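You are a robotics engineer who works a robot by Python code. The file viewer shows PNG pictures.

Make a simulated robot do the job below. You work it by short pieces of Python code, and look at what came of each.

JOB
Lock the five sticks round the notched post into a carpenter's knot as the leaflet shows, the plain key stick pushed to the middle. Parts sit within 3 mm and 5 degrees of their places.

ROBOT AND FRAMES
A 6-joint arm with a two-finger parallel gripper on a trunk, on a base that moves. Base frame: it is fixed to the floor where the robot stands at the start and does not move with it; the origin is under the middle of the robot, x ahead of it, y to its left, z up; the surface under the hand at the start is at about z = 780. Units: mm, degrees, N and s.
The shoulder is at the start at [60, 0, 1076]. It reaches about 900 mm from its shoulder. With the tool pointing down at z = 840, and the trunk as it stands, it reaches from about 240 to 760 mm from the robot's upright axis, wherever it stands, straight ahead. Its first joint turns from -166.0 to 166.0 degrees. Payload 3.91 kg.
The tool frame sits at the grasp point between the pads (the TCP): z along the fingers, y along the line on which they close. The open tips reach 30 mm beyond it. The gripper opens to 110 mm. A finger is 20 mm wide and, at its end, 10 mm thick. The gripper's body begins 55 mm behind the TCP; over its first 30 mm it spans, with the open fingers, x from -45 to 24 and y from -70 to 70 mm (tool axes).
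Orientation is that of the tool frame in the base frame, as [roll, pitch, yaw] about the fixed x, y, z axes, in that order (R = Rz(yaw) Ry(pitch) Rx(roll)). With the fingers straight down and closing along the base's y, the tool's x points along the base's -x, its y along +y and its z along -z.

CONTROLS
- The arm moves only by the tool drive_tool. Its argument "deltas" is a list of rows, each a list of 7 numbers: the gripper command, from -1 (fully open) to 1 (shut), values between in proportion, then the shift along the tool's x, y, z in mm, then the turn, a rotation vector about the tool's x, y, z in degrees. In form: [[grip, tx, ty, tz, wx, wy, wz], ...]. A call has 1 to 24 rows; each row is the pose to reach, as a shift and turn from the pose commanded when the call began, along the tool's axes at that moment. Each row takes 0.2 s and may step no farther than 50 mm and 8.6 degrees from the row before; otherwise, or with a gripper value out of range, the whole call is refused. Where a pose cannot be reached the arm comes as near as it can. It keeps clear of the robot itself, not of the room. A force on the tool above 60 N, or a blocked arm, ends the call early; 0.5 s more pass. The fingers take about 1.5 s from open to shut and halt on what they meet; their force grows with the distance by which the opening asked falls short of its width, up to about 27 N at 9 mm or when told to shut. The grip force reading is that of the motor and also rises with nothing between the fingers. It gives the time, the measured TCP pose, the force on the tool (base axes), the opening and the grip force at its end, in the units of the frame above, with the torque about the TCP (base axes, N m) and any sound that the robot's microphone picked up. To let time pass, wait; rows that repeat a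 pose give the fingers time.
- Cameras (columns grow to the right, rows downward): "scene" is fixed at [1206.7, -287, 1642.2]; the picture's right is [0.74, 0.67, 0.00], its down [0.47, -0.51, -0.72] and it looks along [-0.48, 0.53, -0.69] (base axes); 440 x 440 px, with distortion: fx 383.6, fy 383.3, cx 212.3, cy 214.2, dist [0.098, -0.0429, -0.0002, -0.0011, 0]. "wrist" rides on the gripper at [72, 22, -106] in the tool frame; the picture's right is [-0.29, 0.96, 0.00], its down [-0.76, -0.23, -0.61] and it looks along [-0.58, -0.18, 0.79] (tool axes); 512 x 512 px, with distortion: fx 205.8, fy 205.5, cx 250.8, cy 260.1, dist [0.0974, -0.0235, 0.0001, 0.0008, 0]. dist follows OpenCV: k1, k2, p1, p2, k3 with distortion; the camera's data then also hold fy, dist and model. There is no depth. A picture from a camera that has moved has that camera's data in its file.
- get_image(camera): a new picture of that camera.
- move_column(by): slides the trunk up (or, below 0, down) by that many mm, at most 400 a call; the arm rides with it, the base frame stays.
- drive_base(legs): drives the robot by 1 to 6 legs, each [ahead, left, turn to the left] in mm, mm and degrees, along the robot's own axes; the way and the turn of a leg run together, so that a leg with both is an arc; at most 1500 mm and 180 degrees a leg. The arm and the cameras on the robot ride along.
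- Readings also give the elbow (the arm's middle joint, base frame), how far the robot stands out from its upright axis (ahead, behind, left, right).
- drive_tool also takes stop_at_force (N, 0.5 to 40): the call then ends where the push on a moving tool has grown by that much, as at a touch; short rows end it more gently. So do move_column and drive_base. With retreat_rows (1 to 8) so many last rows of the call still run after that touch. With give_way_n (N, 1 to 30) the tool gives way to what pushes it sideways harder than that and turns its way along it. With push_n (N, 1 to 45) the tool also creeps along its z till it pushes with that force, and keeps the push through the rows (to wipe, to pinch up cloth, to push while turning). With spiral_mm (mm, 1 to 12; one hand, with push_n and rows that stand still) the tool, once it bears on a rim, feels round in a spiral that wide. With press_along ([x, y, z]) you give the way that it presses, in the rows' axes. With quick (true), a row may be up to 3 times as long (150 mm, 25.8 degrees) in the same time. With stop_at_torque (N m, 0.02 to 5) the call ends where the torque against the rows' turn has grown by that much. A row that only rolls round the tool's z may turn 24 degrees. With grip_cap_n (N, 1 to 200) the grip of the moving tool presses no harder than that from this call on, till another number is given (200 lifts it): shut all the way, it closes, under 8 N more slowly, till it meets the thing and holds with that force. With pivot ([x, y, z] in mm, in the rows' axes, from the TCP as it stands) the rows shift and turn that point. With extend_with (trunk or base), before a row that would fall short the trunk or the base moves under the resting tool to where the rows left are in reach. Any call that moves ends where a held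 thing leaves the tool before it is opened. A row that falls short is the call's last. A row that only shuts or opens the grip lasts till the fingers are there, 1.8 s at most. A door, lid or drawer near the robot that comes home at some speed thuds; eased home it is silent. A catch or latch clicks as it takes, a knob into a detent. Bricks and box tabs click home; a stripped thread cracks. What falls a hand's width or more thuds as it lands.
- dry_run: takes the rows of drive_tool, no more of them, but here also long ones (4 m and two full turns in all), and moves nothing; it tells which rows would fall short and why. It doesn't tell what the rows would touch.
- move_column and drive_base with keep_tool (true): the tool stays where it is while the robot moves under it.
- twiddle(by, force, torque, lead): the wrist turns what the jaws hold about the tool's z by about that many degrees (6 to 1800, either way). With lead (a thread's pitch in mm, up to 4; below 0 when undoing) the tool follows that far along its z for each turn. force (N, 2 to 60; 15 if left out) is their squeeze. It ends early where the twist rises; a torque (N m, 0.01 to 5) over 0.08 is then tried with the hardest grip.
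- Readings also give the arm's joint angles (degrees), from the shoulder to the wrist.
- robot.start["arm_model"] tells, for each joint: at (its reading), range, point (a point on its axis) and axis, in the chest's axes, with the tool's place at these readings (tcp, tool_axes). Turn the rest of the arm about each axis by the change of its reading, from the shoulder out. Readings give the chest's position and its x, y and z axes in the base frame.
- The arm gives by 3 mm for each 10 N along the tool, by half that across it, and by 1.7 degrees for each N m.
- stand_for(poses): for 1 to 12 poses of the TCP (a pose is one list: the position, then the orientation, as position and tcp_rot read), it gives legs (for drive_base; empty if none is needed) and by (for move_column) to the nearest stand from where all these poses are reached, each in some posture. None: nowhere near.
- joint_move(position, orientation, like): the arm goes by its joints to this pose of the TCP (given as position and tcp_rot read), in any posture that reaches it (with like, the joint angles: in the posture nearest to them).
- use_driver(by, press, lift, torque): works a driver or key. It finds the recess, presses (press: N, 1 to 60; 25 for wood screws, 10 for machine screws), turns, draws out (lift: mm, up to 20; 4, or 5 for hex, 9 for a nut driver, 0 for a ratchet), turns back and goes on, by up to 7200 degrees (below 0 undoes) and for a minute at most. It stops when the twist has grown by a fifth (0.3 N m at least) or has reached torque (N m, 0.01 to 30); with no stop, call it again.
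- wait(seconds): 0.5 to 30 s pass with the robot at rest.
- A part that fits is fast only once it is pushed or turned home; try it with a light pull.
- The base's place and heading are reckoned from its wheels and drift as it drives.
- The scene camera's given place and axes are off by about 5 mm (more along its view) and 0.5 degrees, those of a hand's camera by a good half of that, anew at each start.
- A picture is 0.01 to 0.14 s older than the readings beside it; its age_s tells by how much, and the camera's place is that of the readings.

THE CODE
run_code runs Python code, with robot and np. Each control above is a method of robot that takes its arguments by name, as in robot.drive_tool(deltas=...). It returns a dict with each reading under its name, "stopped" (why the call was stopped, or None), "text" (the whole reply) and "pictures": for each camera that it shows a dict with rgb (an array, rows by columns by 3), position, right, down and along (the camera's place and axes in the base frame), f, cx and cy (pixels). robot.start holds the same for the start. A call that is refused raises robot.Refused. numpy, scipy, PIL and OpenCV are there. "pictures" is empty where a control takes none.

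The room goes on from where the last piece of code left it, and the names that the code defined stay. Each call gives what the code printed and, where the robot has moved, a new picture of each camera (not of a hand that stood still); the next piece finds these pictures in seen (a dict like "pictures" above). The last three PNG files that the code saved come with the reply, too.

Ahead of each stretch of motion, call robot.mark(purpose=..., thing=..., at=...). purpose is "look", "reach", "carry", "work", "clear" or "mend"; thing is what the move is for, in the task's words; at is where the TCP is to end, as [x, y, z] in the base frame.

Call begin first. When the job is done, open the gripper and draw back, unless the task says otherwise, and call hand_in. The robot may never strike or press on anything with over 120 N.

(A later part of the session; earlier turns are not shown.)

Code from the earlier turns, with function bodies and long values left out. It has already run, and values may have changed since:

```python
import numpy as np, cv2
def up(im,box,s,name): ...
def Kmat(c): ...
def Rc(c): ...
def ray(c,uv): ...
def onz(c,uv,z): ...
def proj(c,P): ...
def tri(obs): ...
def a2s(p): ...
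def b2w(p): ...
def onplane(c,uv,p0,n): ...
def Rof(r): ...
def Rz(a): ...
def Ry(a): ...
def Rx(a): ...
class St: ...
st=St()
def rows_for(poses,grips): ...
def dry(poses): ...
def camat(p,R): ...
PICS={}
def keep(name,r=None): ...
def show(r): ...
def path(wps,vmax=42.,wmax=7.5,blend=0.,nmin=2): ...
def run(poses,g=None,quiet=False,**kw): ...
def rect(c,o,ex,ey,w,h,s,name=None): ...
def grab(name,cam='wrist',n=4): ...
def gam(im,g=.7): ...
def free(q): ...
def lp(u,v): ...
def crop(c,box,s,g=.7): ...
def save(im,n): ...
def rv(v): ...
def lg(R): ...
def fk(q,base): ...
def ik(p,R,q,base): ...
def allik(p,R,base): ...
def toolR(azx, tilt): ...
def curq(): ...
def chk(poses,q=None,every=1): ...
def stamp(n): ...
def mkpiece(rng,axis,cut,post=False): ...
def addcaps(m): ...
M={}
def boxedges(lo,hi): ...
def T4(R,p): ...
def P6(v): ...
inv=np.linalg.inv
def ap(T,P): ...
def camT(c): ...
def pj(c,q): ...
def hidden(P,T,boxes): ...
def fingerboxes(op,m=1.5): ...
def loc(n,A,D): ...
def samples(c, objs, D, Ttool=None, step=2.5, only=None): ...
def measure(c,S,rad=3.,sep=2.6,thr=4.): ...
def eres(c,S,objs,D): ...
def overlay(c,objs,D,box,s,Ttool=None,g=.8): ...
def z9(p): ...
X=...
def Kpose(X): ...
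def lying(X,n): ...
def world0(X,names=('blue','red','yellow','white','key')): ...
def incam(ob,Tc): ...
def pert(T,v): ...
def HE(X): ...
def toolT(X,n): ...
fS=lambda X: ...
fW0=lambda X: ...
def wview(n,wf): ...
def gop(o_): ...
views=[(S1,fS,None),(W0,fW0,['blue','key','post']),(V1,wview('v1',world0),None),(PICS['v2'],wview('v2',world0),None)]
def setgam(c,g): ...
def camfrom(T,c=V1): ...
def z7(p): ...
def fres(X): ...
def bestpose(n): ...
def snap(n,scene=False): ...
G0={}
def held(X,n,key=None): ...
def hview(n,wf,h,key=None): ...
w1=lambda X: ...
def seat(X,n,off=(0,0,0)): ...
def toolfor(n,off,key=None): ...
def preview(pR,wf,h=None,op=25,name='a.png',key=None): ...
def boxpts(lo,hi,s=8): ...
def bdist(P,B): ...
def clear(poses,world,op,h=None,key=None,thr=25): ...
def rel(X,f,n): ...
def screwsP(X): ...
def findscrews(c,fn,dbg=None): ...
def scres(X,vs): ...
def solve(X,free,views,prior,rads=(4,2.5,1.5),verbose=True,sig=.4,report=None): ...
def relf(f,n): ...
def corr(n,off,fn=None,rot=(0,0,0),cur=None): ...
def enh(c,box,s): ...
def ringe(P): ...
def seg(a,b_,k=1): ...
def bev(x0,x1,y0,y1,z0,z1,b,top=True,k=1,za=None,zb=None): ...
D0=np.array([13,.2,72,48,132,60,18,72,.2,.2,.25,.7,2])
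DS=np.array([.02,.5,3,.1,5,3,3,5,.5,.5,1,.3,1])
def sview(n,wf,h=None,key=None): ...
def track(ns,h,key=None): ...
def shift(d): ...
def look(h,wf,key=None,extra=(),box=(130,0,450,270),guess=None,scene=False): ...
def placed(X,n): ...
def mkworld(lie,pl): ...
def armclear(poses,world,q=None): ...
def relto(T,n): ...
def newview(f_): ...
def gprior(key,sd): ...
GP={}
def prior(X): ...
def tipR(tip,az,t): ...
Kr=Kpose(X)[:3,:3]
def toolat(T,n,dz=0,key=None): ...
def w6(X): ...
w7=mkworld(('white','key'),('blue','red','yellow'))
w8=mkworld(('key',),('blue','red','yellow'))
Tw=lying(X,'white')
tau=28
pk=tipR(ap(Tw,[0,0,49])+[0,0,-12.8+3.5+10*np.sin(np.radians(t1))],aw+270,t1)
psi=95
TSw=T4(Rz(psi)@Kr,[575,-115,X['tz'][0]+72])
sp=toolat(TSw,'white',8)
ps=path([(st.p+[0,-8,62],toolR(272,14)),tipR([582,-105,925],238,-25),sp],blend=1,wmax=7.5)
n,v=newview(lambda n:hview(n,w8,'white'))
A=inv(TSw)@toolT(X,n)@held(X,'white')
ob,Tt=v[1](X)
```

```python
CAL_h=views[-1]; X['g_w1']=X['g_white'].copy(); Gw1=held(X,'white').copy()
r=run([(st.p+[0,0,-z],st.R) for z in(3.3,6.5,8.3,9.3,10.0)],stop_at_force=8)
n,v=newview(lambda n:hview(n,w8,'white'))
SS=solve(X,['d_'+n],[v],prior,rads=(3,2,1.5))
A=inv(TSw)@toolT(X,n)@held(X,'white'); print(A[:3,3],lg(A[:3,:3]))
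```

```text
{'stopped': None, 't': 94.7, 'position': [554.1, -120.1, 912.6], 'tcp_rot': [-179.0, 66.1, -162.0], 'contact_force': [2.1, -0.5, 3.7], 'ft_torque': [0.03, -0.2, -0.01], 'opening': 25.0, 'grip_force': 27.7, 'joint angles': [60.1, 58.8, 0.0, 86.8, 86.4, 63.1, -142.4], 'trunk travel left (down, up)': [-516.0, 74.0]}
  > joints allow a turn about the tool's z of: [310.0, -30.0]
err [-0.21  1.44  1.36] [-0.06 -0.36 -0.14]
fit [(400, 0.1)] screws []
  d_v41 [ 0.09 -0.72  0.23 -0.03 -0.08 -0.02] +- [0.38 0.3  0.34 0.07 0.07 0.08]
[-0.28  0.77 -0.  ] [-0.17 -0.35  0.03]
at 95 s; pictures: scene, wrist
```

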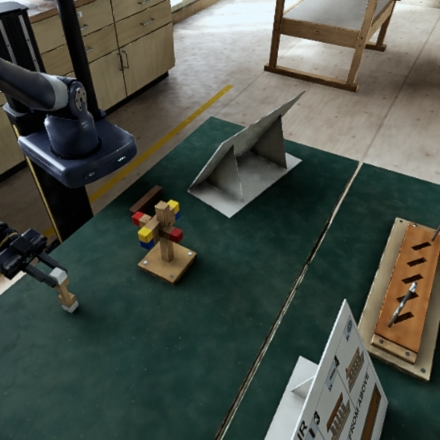

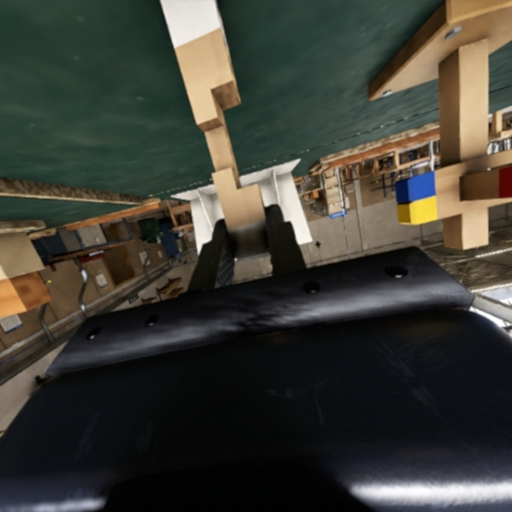

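```python
tipw=[0,.5,44]
rg=tipR(ap(TSw,tipw),191.8+psi,-tau)
robot.mark(purpose='reach',thing='white stick (new grip on its side faces)',at=rg[0].tolist())
p0=(st.p+[0,0,.4],st.R)
r=run([p0,p0],g=[gop(30),gop(74)])
X['k_ws']=np.zeros(6)
def w9(X): w=w8(X); w['white']=TSw@P6(X['k_ws']); return w
gprior('k_ws',[5,5,.3,.3,.3,3])
n,v=newview(lambda n:wview(n,w9))
SS=solve(X,['k_ws','d_'+n],[v],prior,rads=(4,2,1.5)); relto(w9(X)['white'],n)
Ts=w9(X)['white']; tip0=st.p+30*st.R[:,2]; tip1=ap(Ts,tipw)-[0,0,1]
az0=np.degrees(np.arctan2(st.R[1,1],st.R[0,1]))+90; print(az0)
ps=path([tipR(tip0+(tip1-tip0)*s,az0+(191.8+psi+X['k_ws'][5]-az0)*s,-66+(66-tau)*s) for s in np.linspace(0,1,11)[1:]],wmax=6.8)
chk(ps,every=3); clear(ps,w9(X),74,thr=70)
```

```text
{'stopped': None, 't': 96.7, 'position': [554.0, -120.8, 911.5], 'tcp_rot': [-179.4, 65.5, -162.4], 'contact_force': [-0.9, -1.1, 0.6], 'ft_torque': [0.0, -0.02, -0.01], 'opening': 73.7, 'grip_force': 0.0, 'joint angles': [60.0, 58.7, 0.0, 86.7, 85.9, 62.6, -141.8], 'trunk travel left (down, up)': [-516.0, 74.0]}
  > joints allow a turn about the tool's z of: [310.0, -30.0]
err [-0.31  0.74 -0.14] [-0.08  0.26 -0.17]
fit [(412, 0.09)] screws []
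  k_ws [-0.13  0.6  -0.01  0.09 -0.02  0.2 ] +- [0.45 0.29 0.22 0.07 0.17 0.21]
  d_v42 [ 0.1  -1.13  0.52  0.03  0.   -0.  ] +- [0.37 0.3  0.23 0.05 0.06 0.08]
tip in piece [ 4.93 -0.55 47.67] axes x [-0.415, -0.005, -0.91] y [-0.002, 1.0, -0.005]
197.2240306905667
0 [ 555. -123.  912.] [  60.   59.   84.   82.   64. -139.] 
3 [ 559. -129.  915.] [  59.   62.   69.   60.   73. -129.] 
6 [ 565. -133.  917.] [  55.   66.   55.   45.   84. -127.] 
9 [ 571. -133.  919.] [  51.   69.   44.   33.   94. -132.] 
12 [ 576. -131.  921.] [  47.   71.   38.   21.   98. -142.] 
15 [ 579. -128.  922.] [  44.   69.   38.   13.   97. -152.] 
near {('body', 'white'): (52.1, 8), ('fing', 'white'): (16.8, 7)}
at 97 s; pictures: scene, wrist
```

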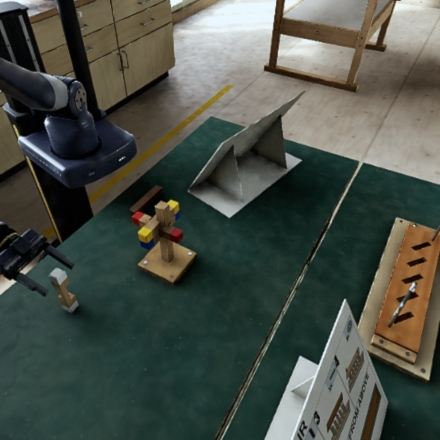

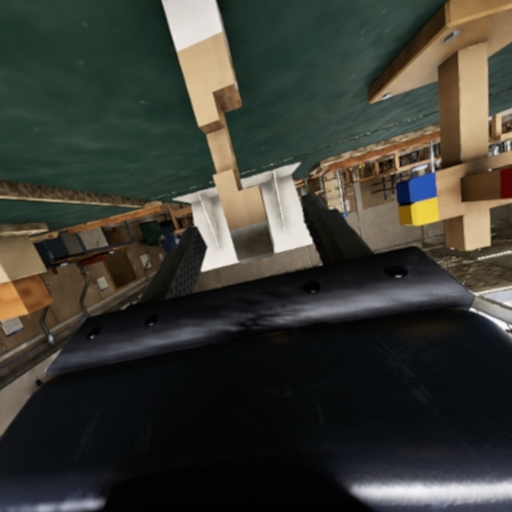

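```python
r=run(ps)
n,v=newview(lambda n:wview(n,w9))
SS=solve(X,['k_ws','d_'+n,'d_v42'],views[-2:],prior,rads=(4,2,1.5)); relto(w9(X)['white'],n)
ob,Tt=v[1](X); save(overlay(v[0],ob,X['D'],(100,60,400,310),4,Tt),'a.png')
```

```text
{'stopped': None, 't': 100.4, 'position': [577.9, -126.3, 922.4], 'tcp_rot': [179.7, 28.3, -73.1], 'contact_force': [-0.4, -0.1, 0.0], 'ft_torque': [0.0, 0.04, -0.01], 'opening': 73.7, 'grip_force': 0.1, 'joint angles': [43.9, 69.3, 0.0, 38.1, 13.3, 97.5, -151.8], 'trunk travel left (down, up)': [-516.0, 74.0]}
  > joints allow a turn about the tool's z of: [320.0, -20.0]
err [-0.79  1.23  0.59] [0.21 0.34 0.04]
fit [(412, 0.1), (121, 0.09)] screws []
  k_ws [-0.16  0.69  0.05  0.09  0.02  0.18] +- [0.33 0.27 0.2  0.06 0.1  0.19]
  d_v43 [ 0.02 -0.43 -0.47  0.   -0.01  0.03] +- [0.35 0.4  0.35 0.09 0.09 0.07]
  d_v42 [ 0.05 -1.03  0.59  0.02  0.02 -0.03] +- [0.3  0.28 0.21 0.05 0.06 0.06]
tip in piece [-0.44  1.1  43.56] axes x [-0.0, -0.881, -0.472] y [-1.0, -0.002, 0.004]
at 100 s; pictures: scene, wrist, a.png
```

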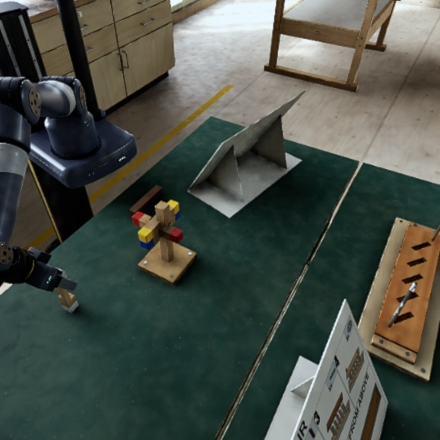

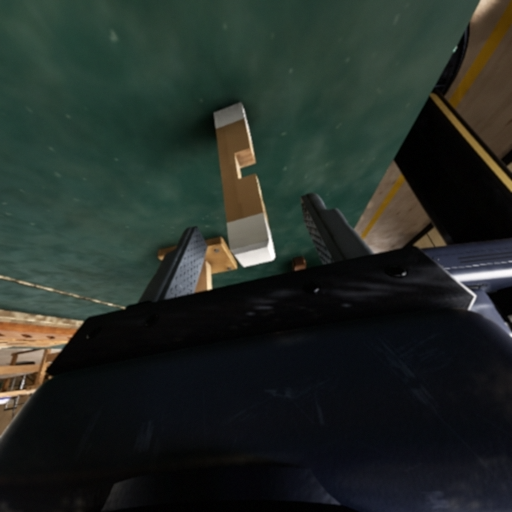

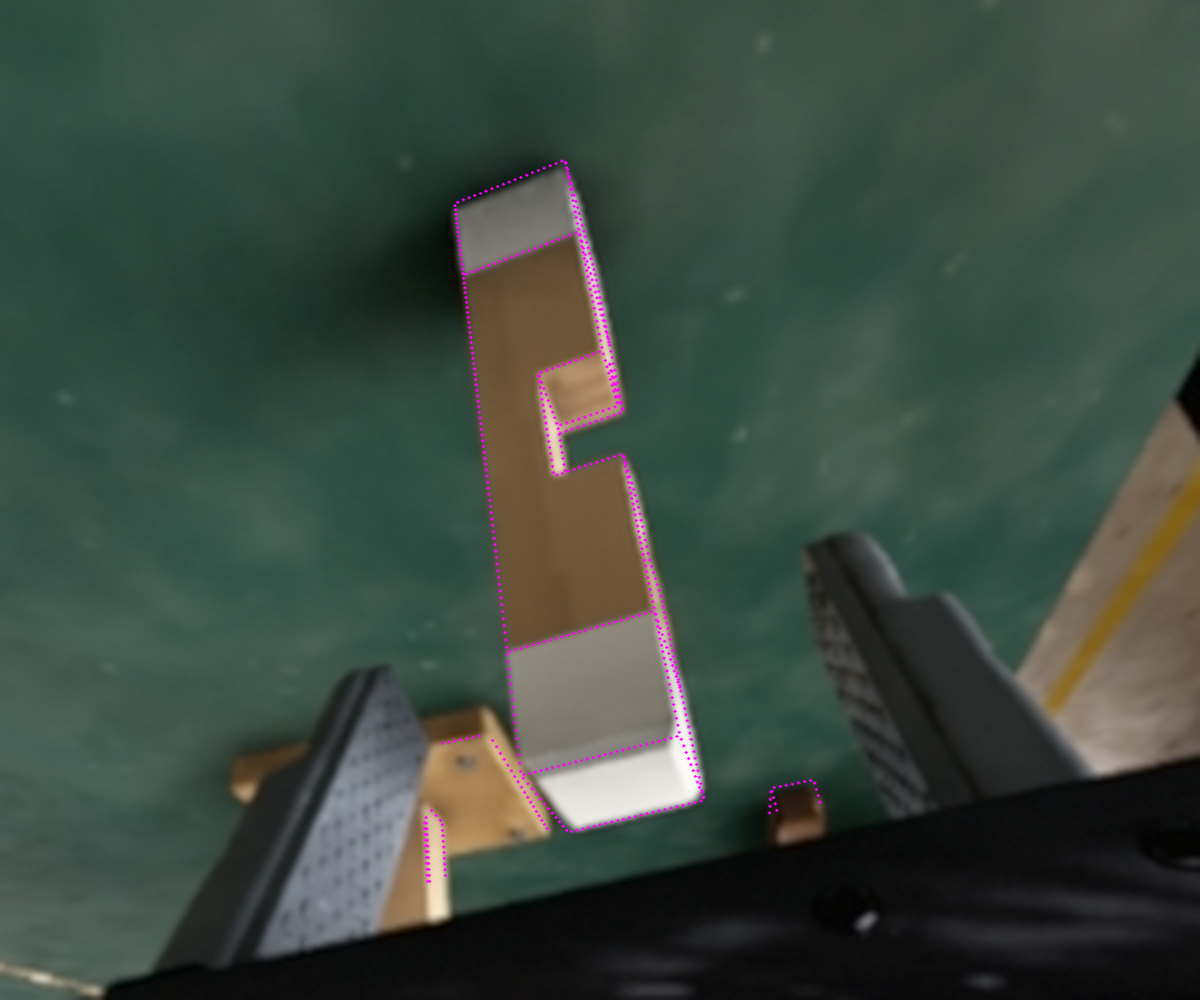

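```python
r=run([(st.p,st.R)],g=[1])
Twl=w9(X)['white']
n,v=newview(lambda n:hview(n,w8,'white'))
def fixed_view(n,wf,h,G):
    def f(X):
        Hi=inv(HE(X)); ob=incam(wf(X),toolT(X,n)@HE(X)); ob[h]=Hi@G; return ob,Hi
    return f
CAL_h=(PICS['v40'],fixed_view('v40',w8,'white',Gw1),['post','blue','red','yellow'])
G0['white']=inv(toolT(X,'v43'))@Twl; X['g_white']=np.zeros(6)
SS=solve(X,['g_white','d_'+n],[v],prior,rads=(4,2,1.5)); print(held(X,'white'))
pf,Rf=toolfor('white',(-24,-38,-2)); pm,_=toolfor('white',(-34,-100,0)); pm2,_=toolfor('white',(25,-112,0))
ps=path([(st.p+[0,0,28],toolR(284,-28)),(pm2,toolR(205,-28)),(pm,toolR(194,-28)),(pf,Rf)],blend=.9,wmax=7.5,vmax=34)
chk(ps,every=2);clear(ps,w8(X),25,'white',thr=50);armclear(ps,w8(X)); clear(ps[:-2],w8(X),25,'white',thr=50)
```

```text
{'stopped': None, 't': 102.0, 'position': [577.8, -126.2, 922.0], 'tcp_rot': [179.7, 28.1, -73.0], 'contact_force': [0.2, -0.6, 0.6], 'ft_torque': [-0.01, 0.01, 0.03], 'opening': 25.2, 'grip_force': 26.5, 'joint angles': [43.9, 69.2, 0.0, 38.4, 13.2, 97.2, -151.9], 'trunk travel left (down, up)': [-516.0, 74.0]}
  > mean force: [0.01, -0.12, 0.03]
  > joints allow a turn about the tool's z of: [320.0, -20.0]
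err [-0.89  1.33  0.19] [0.02 0.28 0.14]
fit [(104, 0.08)] screws []
  g_white [-0.59  0.39  0.    0.08  0.22  0.29] +- [0.16 0.65 0.74 0.3  0.12 0.53]
  d_v44 [ 0.01 -0.03 -0.05 -0.01  0.   -0.  ] +- [0.7  0.69 0.67 0.1  0.1  0.1 ]
[[-0.   -0.88 -0.47 21.2 ]
 [-1.    0.   -0.   -0.01]
 [ 0.    0.47 -0.88 68.06]
 [ 0.    0.    0.    1.  ]]
0 [ 579. -127.  938.] [  44.   68.   38.   14.   98. -150.] 
2 [568. -95. 957.] [  44.   59.   53.   19.   89. -140.] 
4 [555. -55. 966.] [  44.   50.   68.   24.   78. -130.] 
6 [542. -15. 976.] [  42.   42.   82.   29.   68. -120.] 
8 [529.  25. 985.] [  40.   34.   94.   34.   57. -110.] 
10 [516.  65. 994.] [ 36.  26. 105.  38.  46. -97.] 
12 [ 507.  113. 1001.] [ 28.  18. 114.  39.  35. -80.] 
14 [ 528.  155. 1000.] [ 17.  17. 115.  33.  26. -57.] 
16 [569. 158. 999.] [ 14.  22. 109.  28.  26. -49.] 
near {('held', 'table'): (15.5, 0), ('held', 'red'): (10.5, 16), ('fing', 'red'): (25.8, 16), ('fing', 'yellow'): (35.2, 16), ('held', 'blue'): (25.7, 16), ('held', 'yellow'): (24.6, 16), ('fing', 'post'): (41.6, 16), ('held', 'post'): (38.4, 16)}
arm near {}
near {('held', 'table'): (15.5, 0), ('held', 'red'): (17.6, 14), ('fing', 'red'): (37.2, 14)}
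at 102 s; pictures: scene, wrist
```

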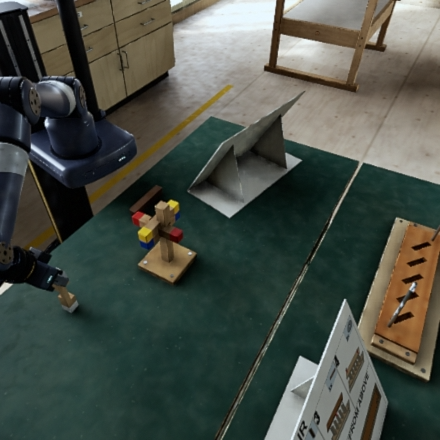

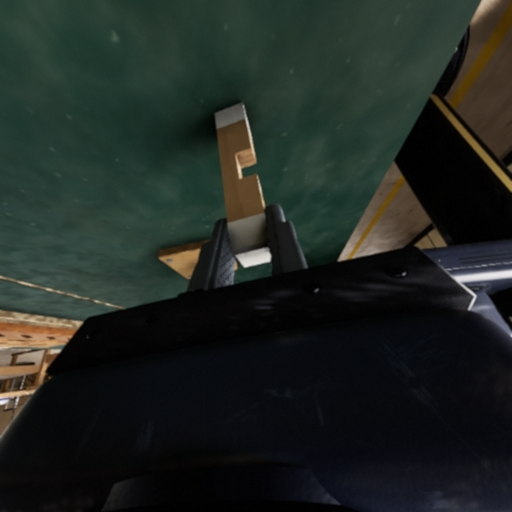

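```python
pf,Rf=toolfor('white',(-27,-40,-2)); pm,_=toolfor('white',(-42,-106,0)); pm2,_=toolfor('white',(20,-124,0))
ps=path([(st.p+[0,0,28],toolR(284,-28)),(pm2,toolR(205,-28)),(pm,toolR(194,-28)),(pf,Rf)],blend=.9,wmax=7.5,vmax=28)
clear(ps,w8(X),25,'white',thr=50); clear(ps[:-2],w8(X),25,'white',thr=50)
robot.mark(purpose='carry',thing='white stick',at=toolfor('white',(0,0,0))[0].tolist())
r=run(ps)
for k in('k_blue','k_red','k_yellow'): GP[k]=(X[k].copy(),np.array([.3,.3,.3,.6,.6,.6]))
gprior('g_white',[.3,.5,.5,.3,.2,.4])
n=look('white',w8,extra=['k_blue','k_red','k_yellow'],box=(130,70,350,290)); track([n],'white')
```

```text
near {('held', 'table'): (13.4, 0), ('held', 'red'): (13.5, 17), ('fing', 'red'): (26.0, 17), ('fing', 'yellow'): (36.8, 17), ('held', 'blue'): (27.7, 17), ('held', 'yellow'): (26.6, 17), ('fing', 'post'): (43.7, 17), ('held', 'post'): (40.4, 17)}
near {('held', 'table'): (13.4, 0), ('held', 'red'): (22.0, 15), ('fing', 'red'): (36.5, 15)}
{'stopped': None, 't': 106.1, 'position': [565.2, 160.4, 998.1], 'tcp_rot': [-179.9, 28.1, -168.3], 'contact_force': [-0.6, -0.3, -0.7], 'ft_torque': [0.0, 0.02, 0.01], 'opening': 25.1, 'grip_force': 27.1, 'joint angles': [14.4, 21.7, 0.0, 109.9, 28.3, 25.5, -49.1], 'trunk travel left (down, up)': [-516.0, 74.0]}
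  > joints allow a turn about the tool's z of: [220.0, -120.0]
err [-1.01 -0.22 -0.72] [-0.09 -0.01  0.06]
fit [(339, 0.12)] screws [ 0.36  0.13 -0.19 -0.36 -0.31  0.26]
  d_v45 [ 0.58  0.25  0.44 -0.07  0.04  0.02] +- [0.31 0.23 0.29 0.06 0.07 0.08]
  g_white [-0.5   0.36 -0.04  0.22  0.07  0.22] +- [0.1  0.27 0.31 0.13 0.1  0.32]
  k_blue [-0.22  0.38 -0.37  0.78 -0.1  -0.1 ] +- [0.18 0.23 0.23 0.57 0.36 0.36]
  k_red [-0.26 -0.08 -0.79  0.99  0.24 -0.45] +- [0.22 0.26 0.26 0.35 0.32 0.24]
  k_yellow [ 0.15 -0.66 -0.93  0.6  -0.09 -0.04] +- [0.22 0.24 0.23 0.46 0.34 0.43]
 REL blue [-0.22  0.38 -0.37  0.78 -0.1  -0.1 ] +- [0.18 0.23 0.23 0.57 0.36 0.36]
 REL red [-0.26 -0.08 -0.79  0.99  0.24 -0.45] +- [0.22 0.26 0.26 0.35 0.32 0.24]
 REL yellow [ 0.15 -0.66 -0.93  0.6  -0.09 -0.04] +- [0.22 0.24 0.23 0.46 0.34 0.43]
 REL white [-27.02 -41.1   -1.55   0.05  -0.27   0.04] +- [0.21 0.36 0.42 0.15 0.12 0.33]
v45 F(knot) [ 0.17 -0.65 -0.7 ] M [-0.02  0.    0.01]
v45 cmd [-26.91 -40.03  -2.04] [ 0.15 -0.15 -0.07] act-cmd [-0.12 -1.07  0.49] [-0.1  -0.12  0.11] dq [ 0.24 -0.2   0.31  0.22  0.03 -0.49]
at 106 s; pictures: scene, wrist, a.png
```

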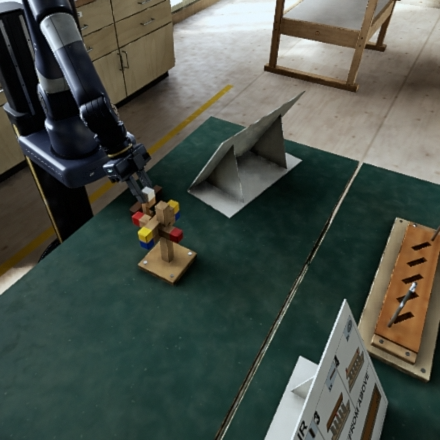

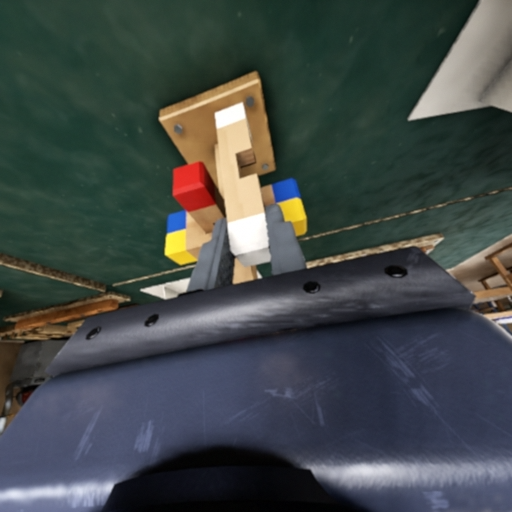

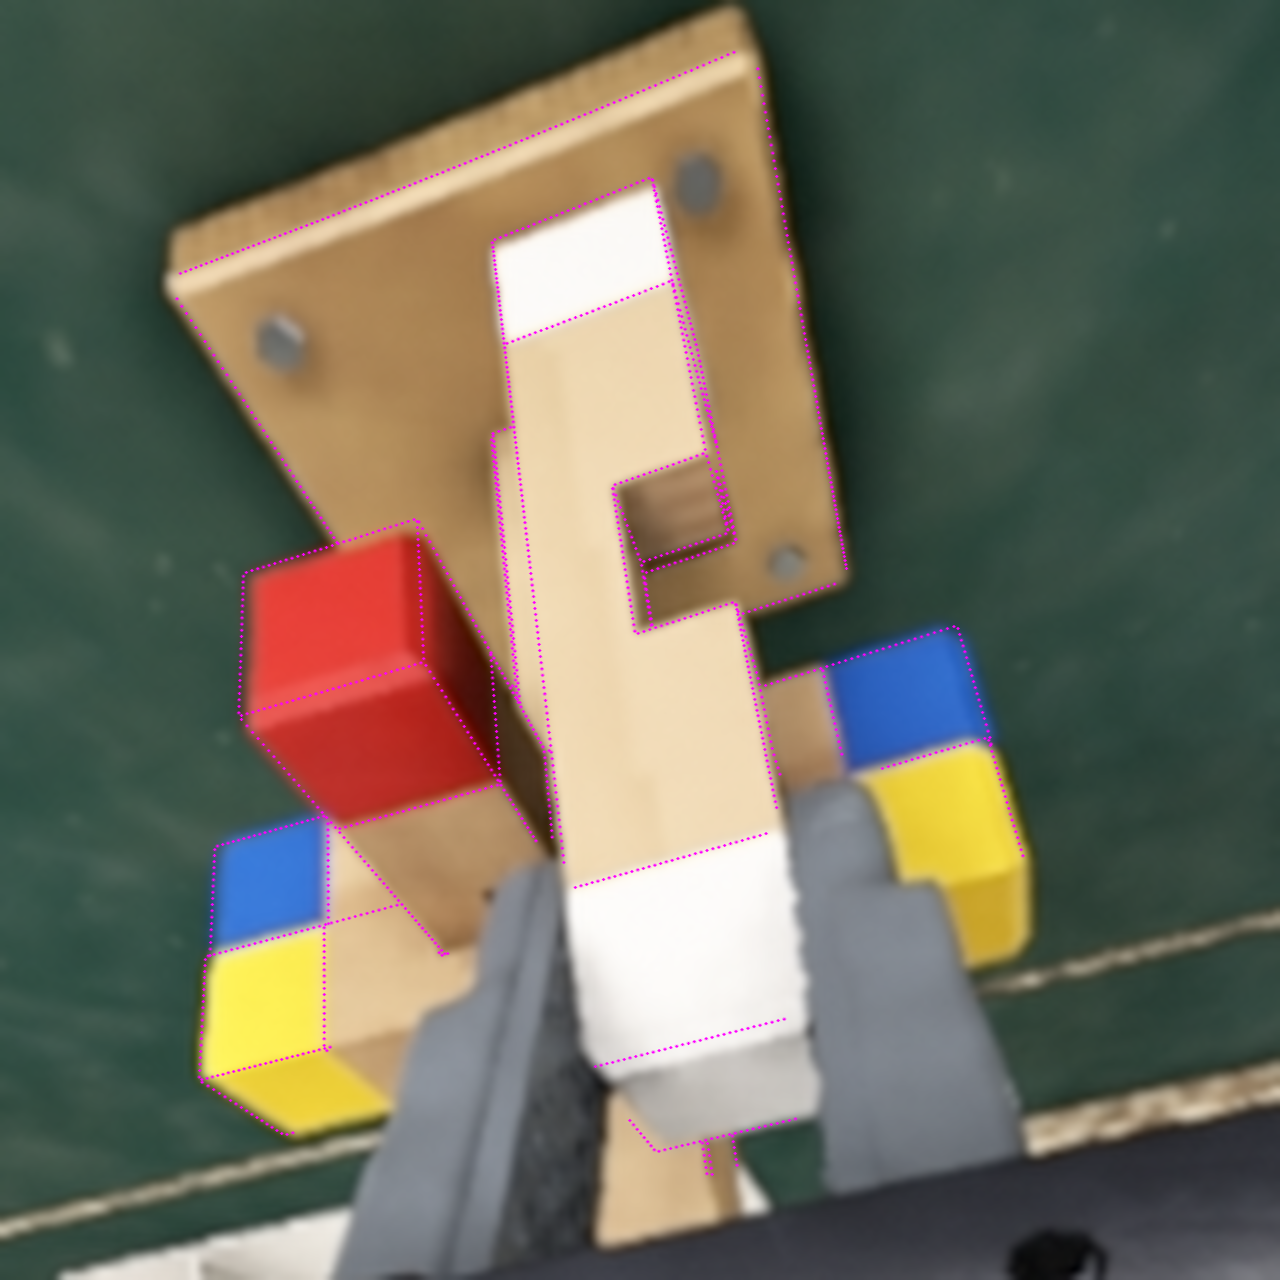

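```python
for m in M.values():
    for k in('edges','boxes'):
        if m[k].shape[-1]==13: m[k]=np.concatenate([m[k],np.zeros(m[k].shape[:-1]+(2,))],-1)
E=np.eye(15)
for n_,m in M.items():
    if n_=='post' or m.get('ch'): continue
    m['ch']=True; a=m['axis']; oth=[k for k in range(3) if k!=a]; new=[]
    def inset(A):
        B=A.copy()
        for k in oth: B[:,k,14]=-np.sign(B[:,k,0]-m['cen'][k])
        return B
    for A,k in zip(m['edges'],m['kinds']):
        if k==5: new.append(inset(A))
    P=m['edges'][m['kinds']==5].reshape(-1,3,15); nb=[]
    for s in(-1,1):
        A=np.zeros((2,3,15))
        for k in oth: A[0,k]=P[np.argmin(P[:,k,0]),k];A[1,k]=P[np.argmax(P[:,k,0]),k]
        A=inset(A); A[:,a]=[-E[2],-E[3]] if s<0 else [E[3],E[2]]; nb.append(A)
    for k in('edges','boxes'): m[k][:,:,a,13]=-m[k][:,:,a,2]
    m['kinds'][m['kinds']==5]=3
    m['edges']=np.concatenate([m['edges'],new]); m['kinds']=np.r_[m['kinds'],[3]*len(new)]; m['boxes']=np.concatenate([m['boxes'],nb])
D0=np.r_[D0[:13],3,1.5];DS=np.r_[DS[:13],1,1];X['D']=np.r_[X['D'][:13],3,1.5];X['D'][2]=72;DS[2]=.1
vn={id(v[0]):v for v in views}
def V(n): return vn[id(PICS[n])]
GP.pop('g_white'); GP['k_ys']=(np.zeros(6),np.array([.3,5,5,3,.3,.3]))
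GP['k_blue']=(np.array([-.3,.3,-.45,.8,0,0]),np.array([.3,.3,.1,.4,.4,.4]));GP['k_yellow']=(np.array([0,-.4,-.85,.8,0,0]),np.array([.3,.3,.1,.4,.4,.4]))
vs=[V('v27'),V('v38'),V('v37'),CAL_h,V('v42'),V('v43'),V('v44'),V('v45')]
fr=['D','k_ys','k_ws','k_blue','k_red','k_yellow','g_white','white']+['d_v%d'%i for i in(27,38,37,40,42,43,44,45)]
Dk=X['D'].copy(); GP['D']=(Dk,np.array([.003,.01,.1,.02,.2,.1,.2,.03,.01,.01,.03,.01,.3,2,2]))
SS=solve(X,fr,vs,prior,rads=(2.5,1.5,1.2),verbose=['D','k_blue','k_red','k_yellow','g_white','d_v45'],report={'white':relf(views[-1][1],'white')})
v=views[-1];ob,Tt=v[1](X); save(overlay(v[0],ob,X['D'],(150,90,320,280),6.5,Tt),'a.png')
```

```text
fit [(160, 0.08), (156, 0.06), (321, 0.08), (244, 0.11), (443, 0.08), (150, 0.08), (126, 0.11), (348, 0.1)] screws [ 0.29  0.14 -0.19 -0.34 -0.38  0.33]
  D [ 13.     0.19  72.02  47.99 131.33  59.94  18.95  72.01   0.21   0.19   0.29   0.71   2.85   3.03   2.16] +- [0.   0.01 0.05 0.02 0.14 0.09 0.17 0.03 0.01 0.01 0.03 0.01 0.2  0.1  0.09]
  k_blue [-0.36  0.33 -0.42  0.84  0.01 -0.12] +- [0.13 0.13 0.09 0.32 0.16 0.13]
  k_red [-0.36 -0.1  -0.82  0.96  0.19 -0.52] +- [0.17 0.13 0.18 0.22 0.24 0.17]
  k_yellow [ 0.05 -0.66 -0.91  0.87  0.02 -0.01] +- [0.11 0.11 0.09 0.25 0.1  0.1 ]
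  g_white [-0.65 -0.19  0.64  0.39  0.07  0.14] +- [0.1  0.27 0.3  0.14 0.08 0.41]
  d_v45 [ 0.62  0.44  0.19 -0.09  0.02 -0.04] +- [0.26 0.16 0.26 0.05 0.06 0.07]
 REL white [-27.32 -41.56  -0.94   0.22  -0.29  -0.1 ] +- [0.16 0.33 0.36 0.15 0.1  0.41]
at 106 s; pictures: a.png
```

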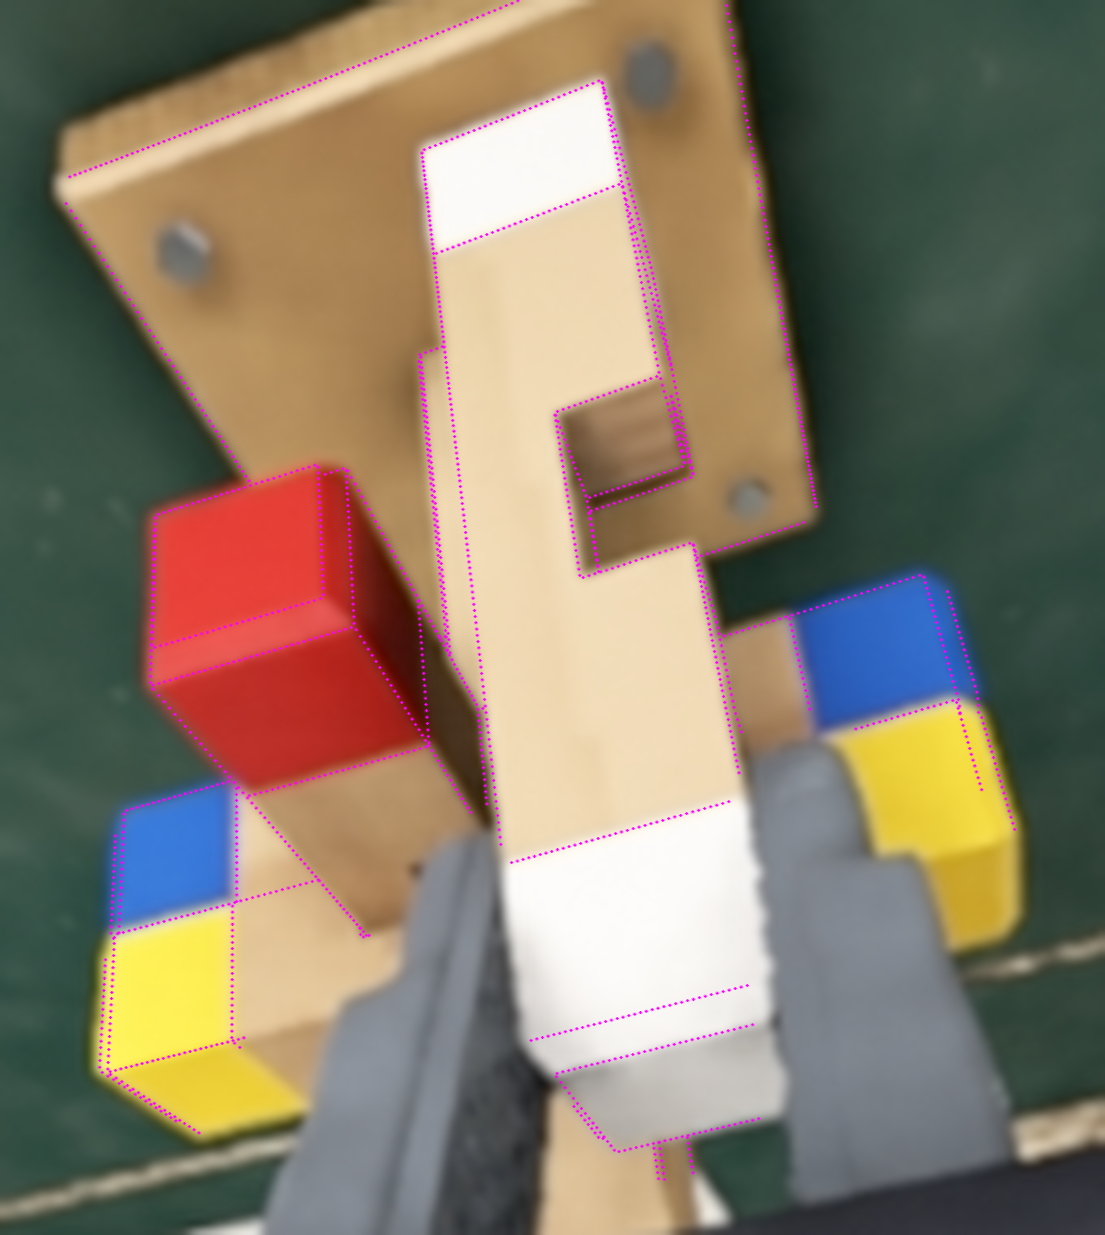

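```python
for k in('k_blue','k_red','k_yellow'): GP[k]=(X[k].copy(),np.array([.15,.15,.12,.3,.25,.25]))
gprior('g_white',[.1,.25,.25,.15,.1,.3]); GP.pop('D')
r=run(path([shift((9,26,.2))],vmax=9))
KX=['k_blue','k_red','k_yellow']
n=look('white',w8,extra=KX,box=(130,70,350,290)); track([n],'white')
```

```text
{'stopped': None, 't': 108.2, 'position': [591.2, 158.1, 997.7], 'tcp_rot': [-180.0, 28.1, -168.2], 'contact_force': [-0.1, -0.7, -0.4], 'ft_torque': [0.0, 0.01, 0.06], 'opening': 25.1, 'grip_force': 27.0, 'joint angles': [14.0, 25.0, 0.0, 105.1, 26.6, 26.7, -46.9], 'trunk travel left (down, up)': [-516.0, 74.0]}
  > joints allow a turn about the tool's z of: [220.0, -120.0]
err [-2.3   0.98 -1.32] [0.   0.   0.21]
fit [(481, 0.1)] screws [-0.15  0.49 -0.04 -0.11 -0.22 -0.72]
  d_v46 [ 0.53 -0.32  0.42 -0.11  0.13 -0.2 ] +- [0.19 0.14 0.16 0.05 0.06 0.07]
  g_white [-0.66 -0.19  0.6   0.39  0.05  0.1 ] +- [0.06 0.14 0.15 0.08 0.07 0.25]
  k_blue [-0.32  0.25 -0.44  0.83  0.02 -0.19] +- [0.1  0.11 0.11 0.3  0.19 0.17]
  k_red [-0.35 -0.14 -0.83  0.99  0.18 -0.53] +- [0.12 0.13 0.11 0.18 0.19 0.14]
  k_yellow [ 0.12 -0.72 -0.94  0.79  0.09 -0.02] +- [0.1  0.12 0.1  0.21 0.15 0.17]
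 REL blue [-0.32  0.25 -0.44  0.83  0.02 -0.19] +- [0.1  0.11 0.11 0.3  0.19 0.17]
 REL red [-0.35 -0.14 -0.83  0.99  0.18 -0.53] +- [0.12 0.13 0.11 0.18 0.19 0.14]
 REL yellow [ 0.12 -0.72 -0.94  0.79  0.09 -0.02] +- [0.1  0.12 0.1  0.21 0.15 0.17]
 REL white [-18.4  -16.85  -0.84   0.12  -0.26  -0.24] +- [0.12 0.2  0.22 0.1  0.09 0.26]
v46 F(knot) [ 0.66 -0.24 -0.4 ] M [-0.01  0.    0.06]
v46 cmd [-18.07 -14.58  -1.02] [ 0.32 -0.17 -0.2 ] act-cmd [-0.33 -2.27  0.18] [-0.2  -0.09 -0.04] dq [ 0.34 -0.23  0.56  0.48 -0.12 -0.83]
at 108 s; pictures: scene, wrist, a.png
```

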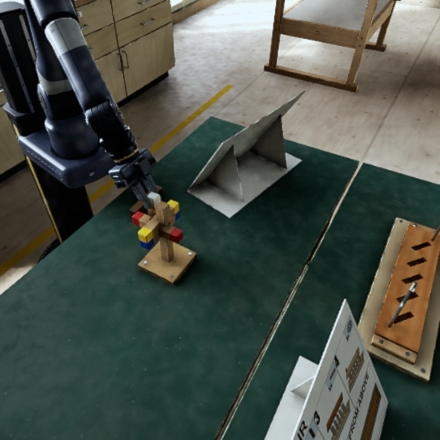

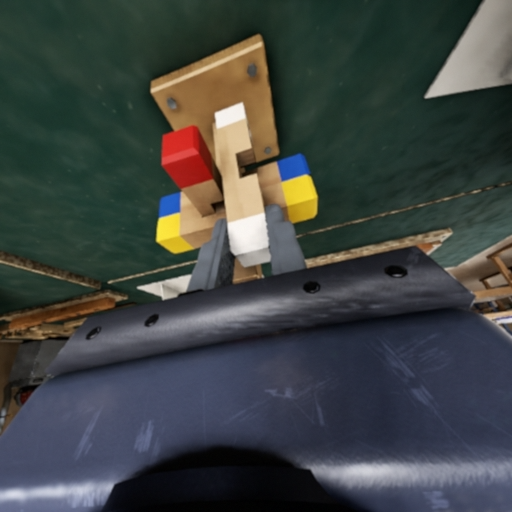

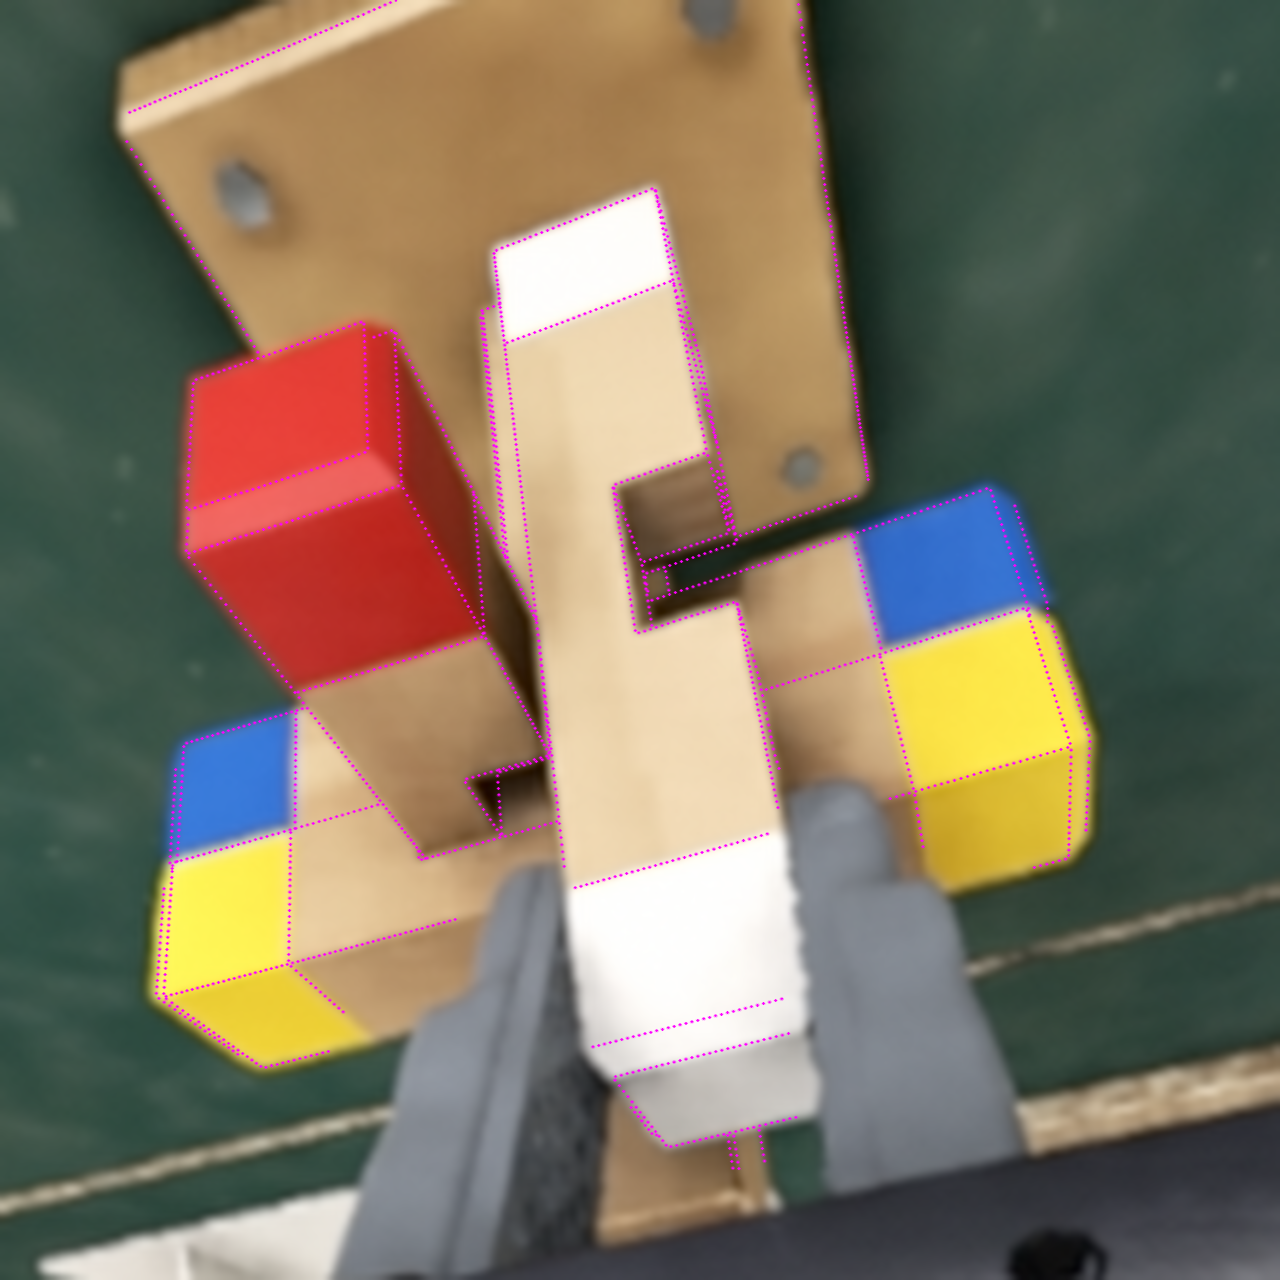

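```python
r=run([shift((.3,2.2,.05)),shift((.5,4,.05)),shift((.7,5.4,.05))])
n=look('white',w8,extra=KX,box=(130,70,350,290)); track([n],'white')
```

```text
{'stopped': None, 't': 109.1, 'position': [598.3, 157.1, 999.0], 'tcp_rot': [-180.0, 28.1, -168.2], 'contact_force': [0.7, -0.7, -1.2], 'ft_torque': [0.0, 0.01, 0.03], 'opening': 25.1, 'grip_force': 27.2, 'joint angles': [13.7, 25.6, 0.0, 103.8, 25.8, 27.2, -45.8], 'trunk travel left (down, up)': [-516.0, 74.0]}
  > joints allow a turn about the tool's z of: [220.0, -120.0]
err [-0.63 -0.44 -0.07] [0.   0.   0.21]
fit [(511, 0.09)] screws [-0.    0.22 -0.1  -0.1  -0.1  -0.6 ]
  d_v47 [-0.28 -0.49 -0.2  -0.03  0.23 -0.17] +- [0.18 0.14 0.14 0.05 0.05 0.07]
  g_white [-0.65 -0.19  0.59  0.4   0.03  0.11] +- [0.06 0.14 0.15 0.08 0.07 0.25]
  k_blue [-0.43  0.26 -0.46  0.83  0.04 -0.14] +- [0.1  0.11 0.11 0.3  0.19 0.16]
  k_red [-0.37 -0.14 -0.83  0.96  0.16 -0.56] +- [0.12 0.13 0.11 0.18 0.18 0.13]
  k_yellow [ 0.1  -0.76 -0.93  0.69  0.05 -0.08] +- [0.1  0.12 0.1  0.19 0.15 0.17]
 REL blue [-0.43  0.26 -0.46  0.83  0.04 -0.14] +- [0.1  0.11 0.11 0.3  0.19 0.16]
 REL red [-0.37 -0.14 -0.83  0.96  0.16 -0.56] +- [0.12 0.13 0.11 0.18 0.18 0.13]
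 REL yellow [ 0.1  -0.76 -0.93  0.69  0.05 -0.08] +- [0.1  0.12 0.1  0.19 0.15 0.17]
 REL white [-17.04 -11.    -0.2    0.06  -0.18  -0.18] +- [0.12 0.19 0.21 0.1  0.09 0.26]
v47 F(knot) [ 0.83  0.54 -1.2 ] M [-0.01  0.    0.03]
v47 cmd [-17.36  -9.18  -0.98] [ 0.33 -0.19 -0.18] act-cmd [ 0.32 -1.82  0.78] [-0.26  0.01 -0.  ] dq [ 0.29 -0.26  0.24  0.16  0.15 -0.46]
at 109 s; pictures: scene, wrist, a.png
```

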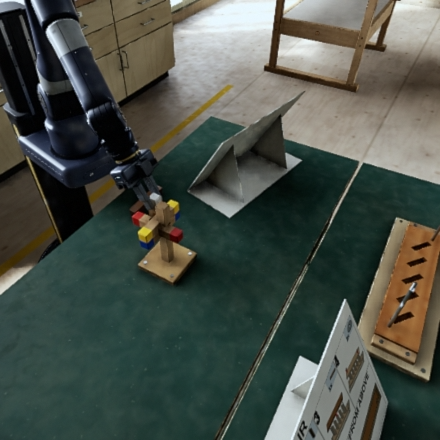

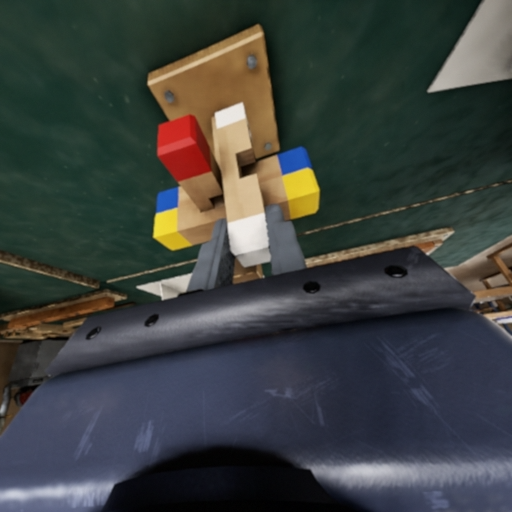

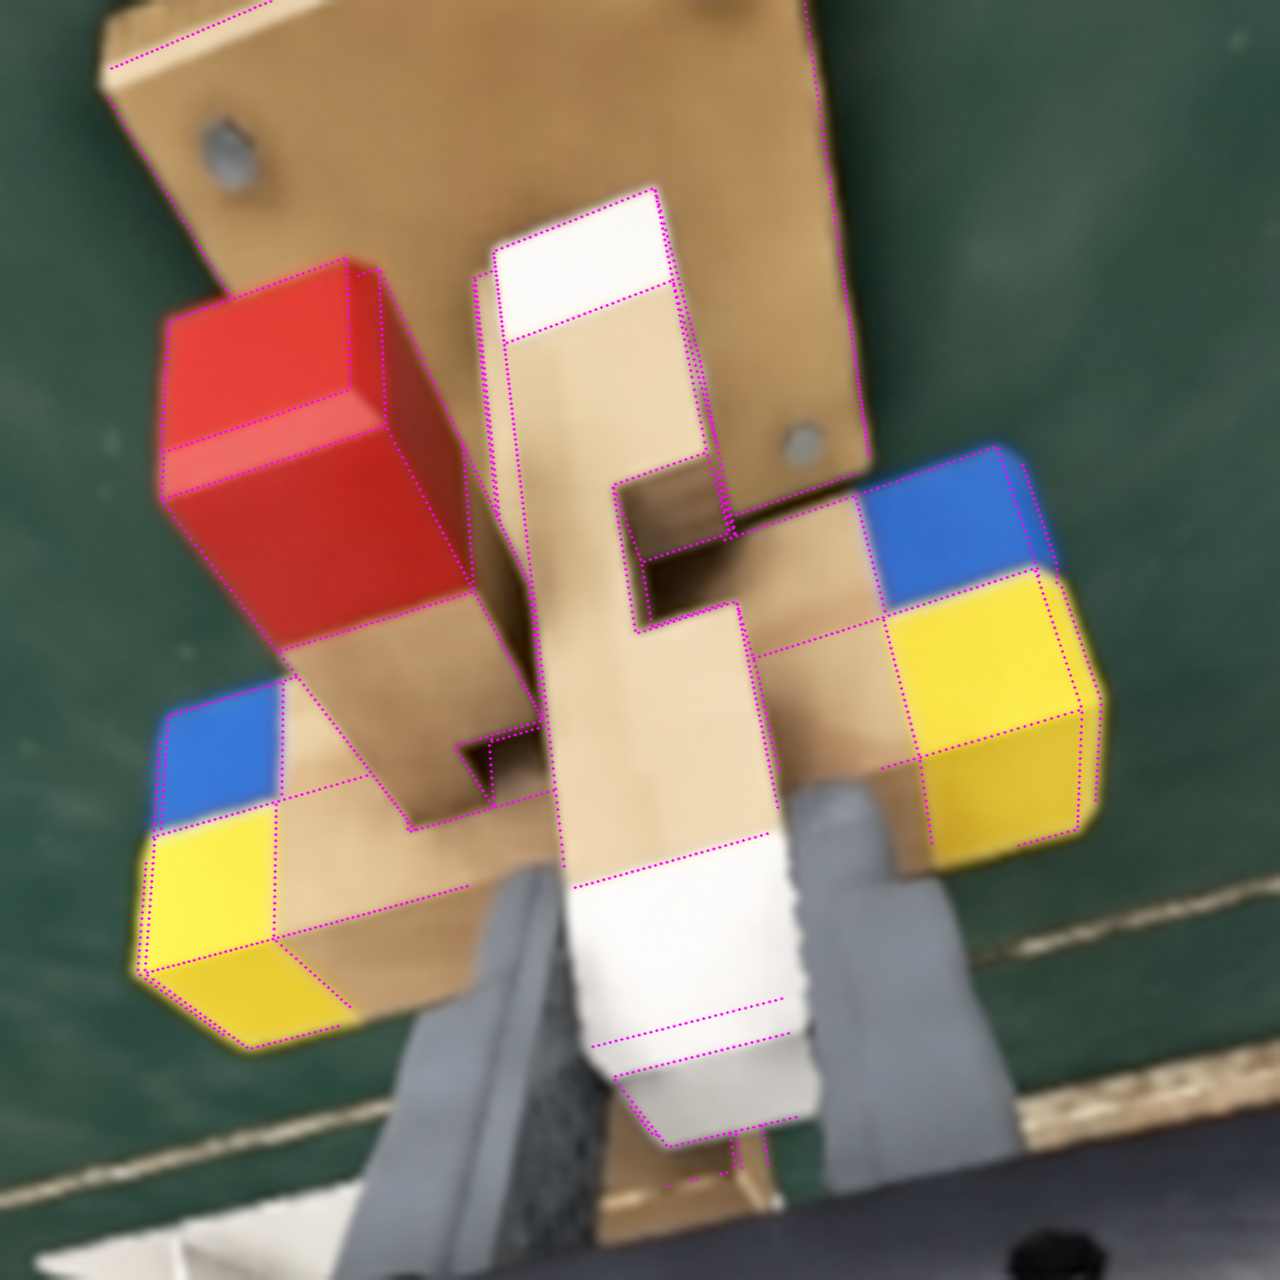

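```python
r=run([shift((1.5*y/10.7,y,-.45)) for y in(2,5,8,9.8,10.7)],stop_at_force=6)
for k in KX: GP[k]=(X[k].copy(),np.array([.25,.3,.2,.5,.4,.4]))
n=look('white',w8,extra=KX,box=(130,60,350,280)); track([n],'white')
```

```text
{'stopped': None, 't': 110.5, 'position': [608.8, 157.4, 997.9], 'tcp_rot': [-180.0, 28.1, -168.2], 'contact_force': [0.6, 0.4, -0.9], 'ft_torque': [-0.02, 0.01, 0.04], 'opening': 25.1, 'grip_force': 26.5, 'joint angles': [13.3, 27.0, 0.0, 101.8, 25.0, 27.6, -44.6], 'trunk travel left (down, up)': [-516.0, 74.0]}
  > joints allow a turn about the tool's z of: [210.0, -130.0]
err [-0.91 -0.86 -0.72] [0.   0.   0.21]
fit [(599, 0.08)] screws [-0.38 -0.   -0.05 -0.31  0.46  0.06]
  d_v48 [-0.7  -0.08 -0.33 -0.   -0.02  0.1 ] +- [0.21 0.16 0.17 0.05 0.06 0.07]
  g_white [-0.67 -0.19  0.59  0.36  0.04  0.08] +- [0.06 0.14 0.15 0.08 0.07 0.25]
  k_blue [-0.41  0.07 -0.53  0.78 -0.09  0.04] +- [0.12 0.17 0.17 0.48 0.27 0.21]
  k_red [-0.42  0.01 -0.86  0.36  0.06 -0.3 ] +- [0.15 0.19 0.17 0.23 0.2  0.15]
  k_yellow [ 0.11 -0.53 -0.98  0.06  0.1   0.11] +- [0.12 0.17 0.16 0.18 0.17 0.19]
 REL blue [-0.41  0.07 -0.53  0.78 -0.09  0.04] +- [0.12 0.17 0.17 0.48 0.27 0.21]
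 REL red [-0.42  0.01 -0.86  0.36  0.06 -0.3 ] +- [0.15 0.19 0.17 0.23 0.2  0.15]
 REL yellow [ 0.11 -0.53 -0.98  0.06  0.1   0.11] +- [0.12 0.17 0.16 0.18 0.17 0.19]
 REL white [-15.55  -0.12  -1.17   0.26  -0.2    0.04] +- [0.13 0.2  0.23 0.1  0.09 0.26]
v48 F(knot) [-0.27  0.67 -0.9 ] M [-0.01 -0.02  0.04]
v48 cmd [-15.88   1.52  -1.43] [ 0.28 -0.18 -0.21] act-cmd [ 0.33 -1.64  0.26] [-0.02 -0.02  0.25] dq [ 0.37 -0.17  0.18  0.23  0.13 -0.57]
at 111 s; pictures: scene, wrist, a.png
```

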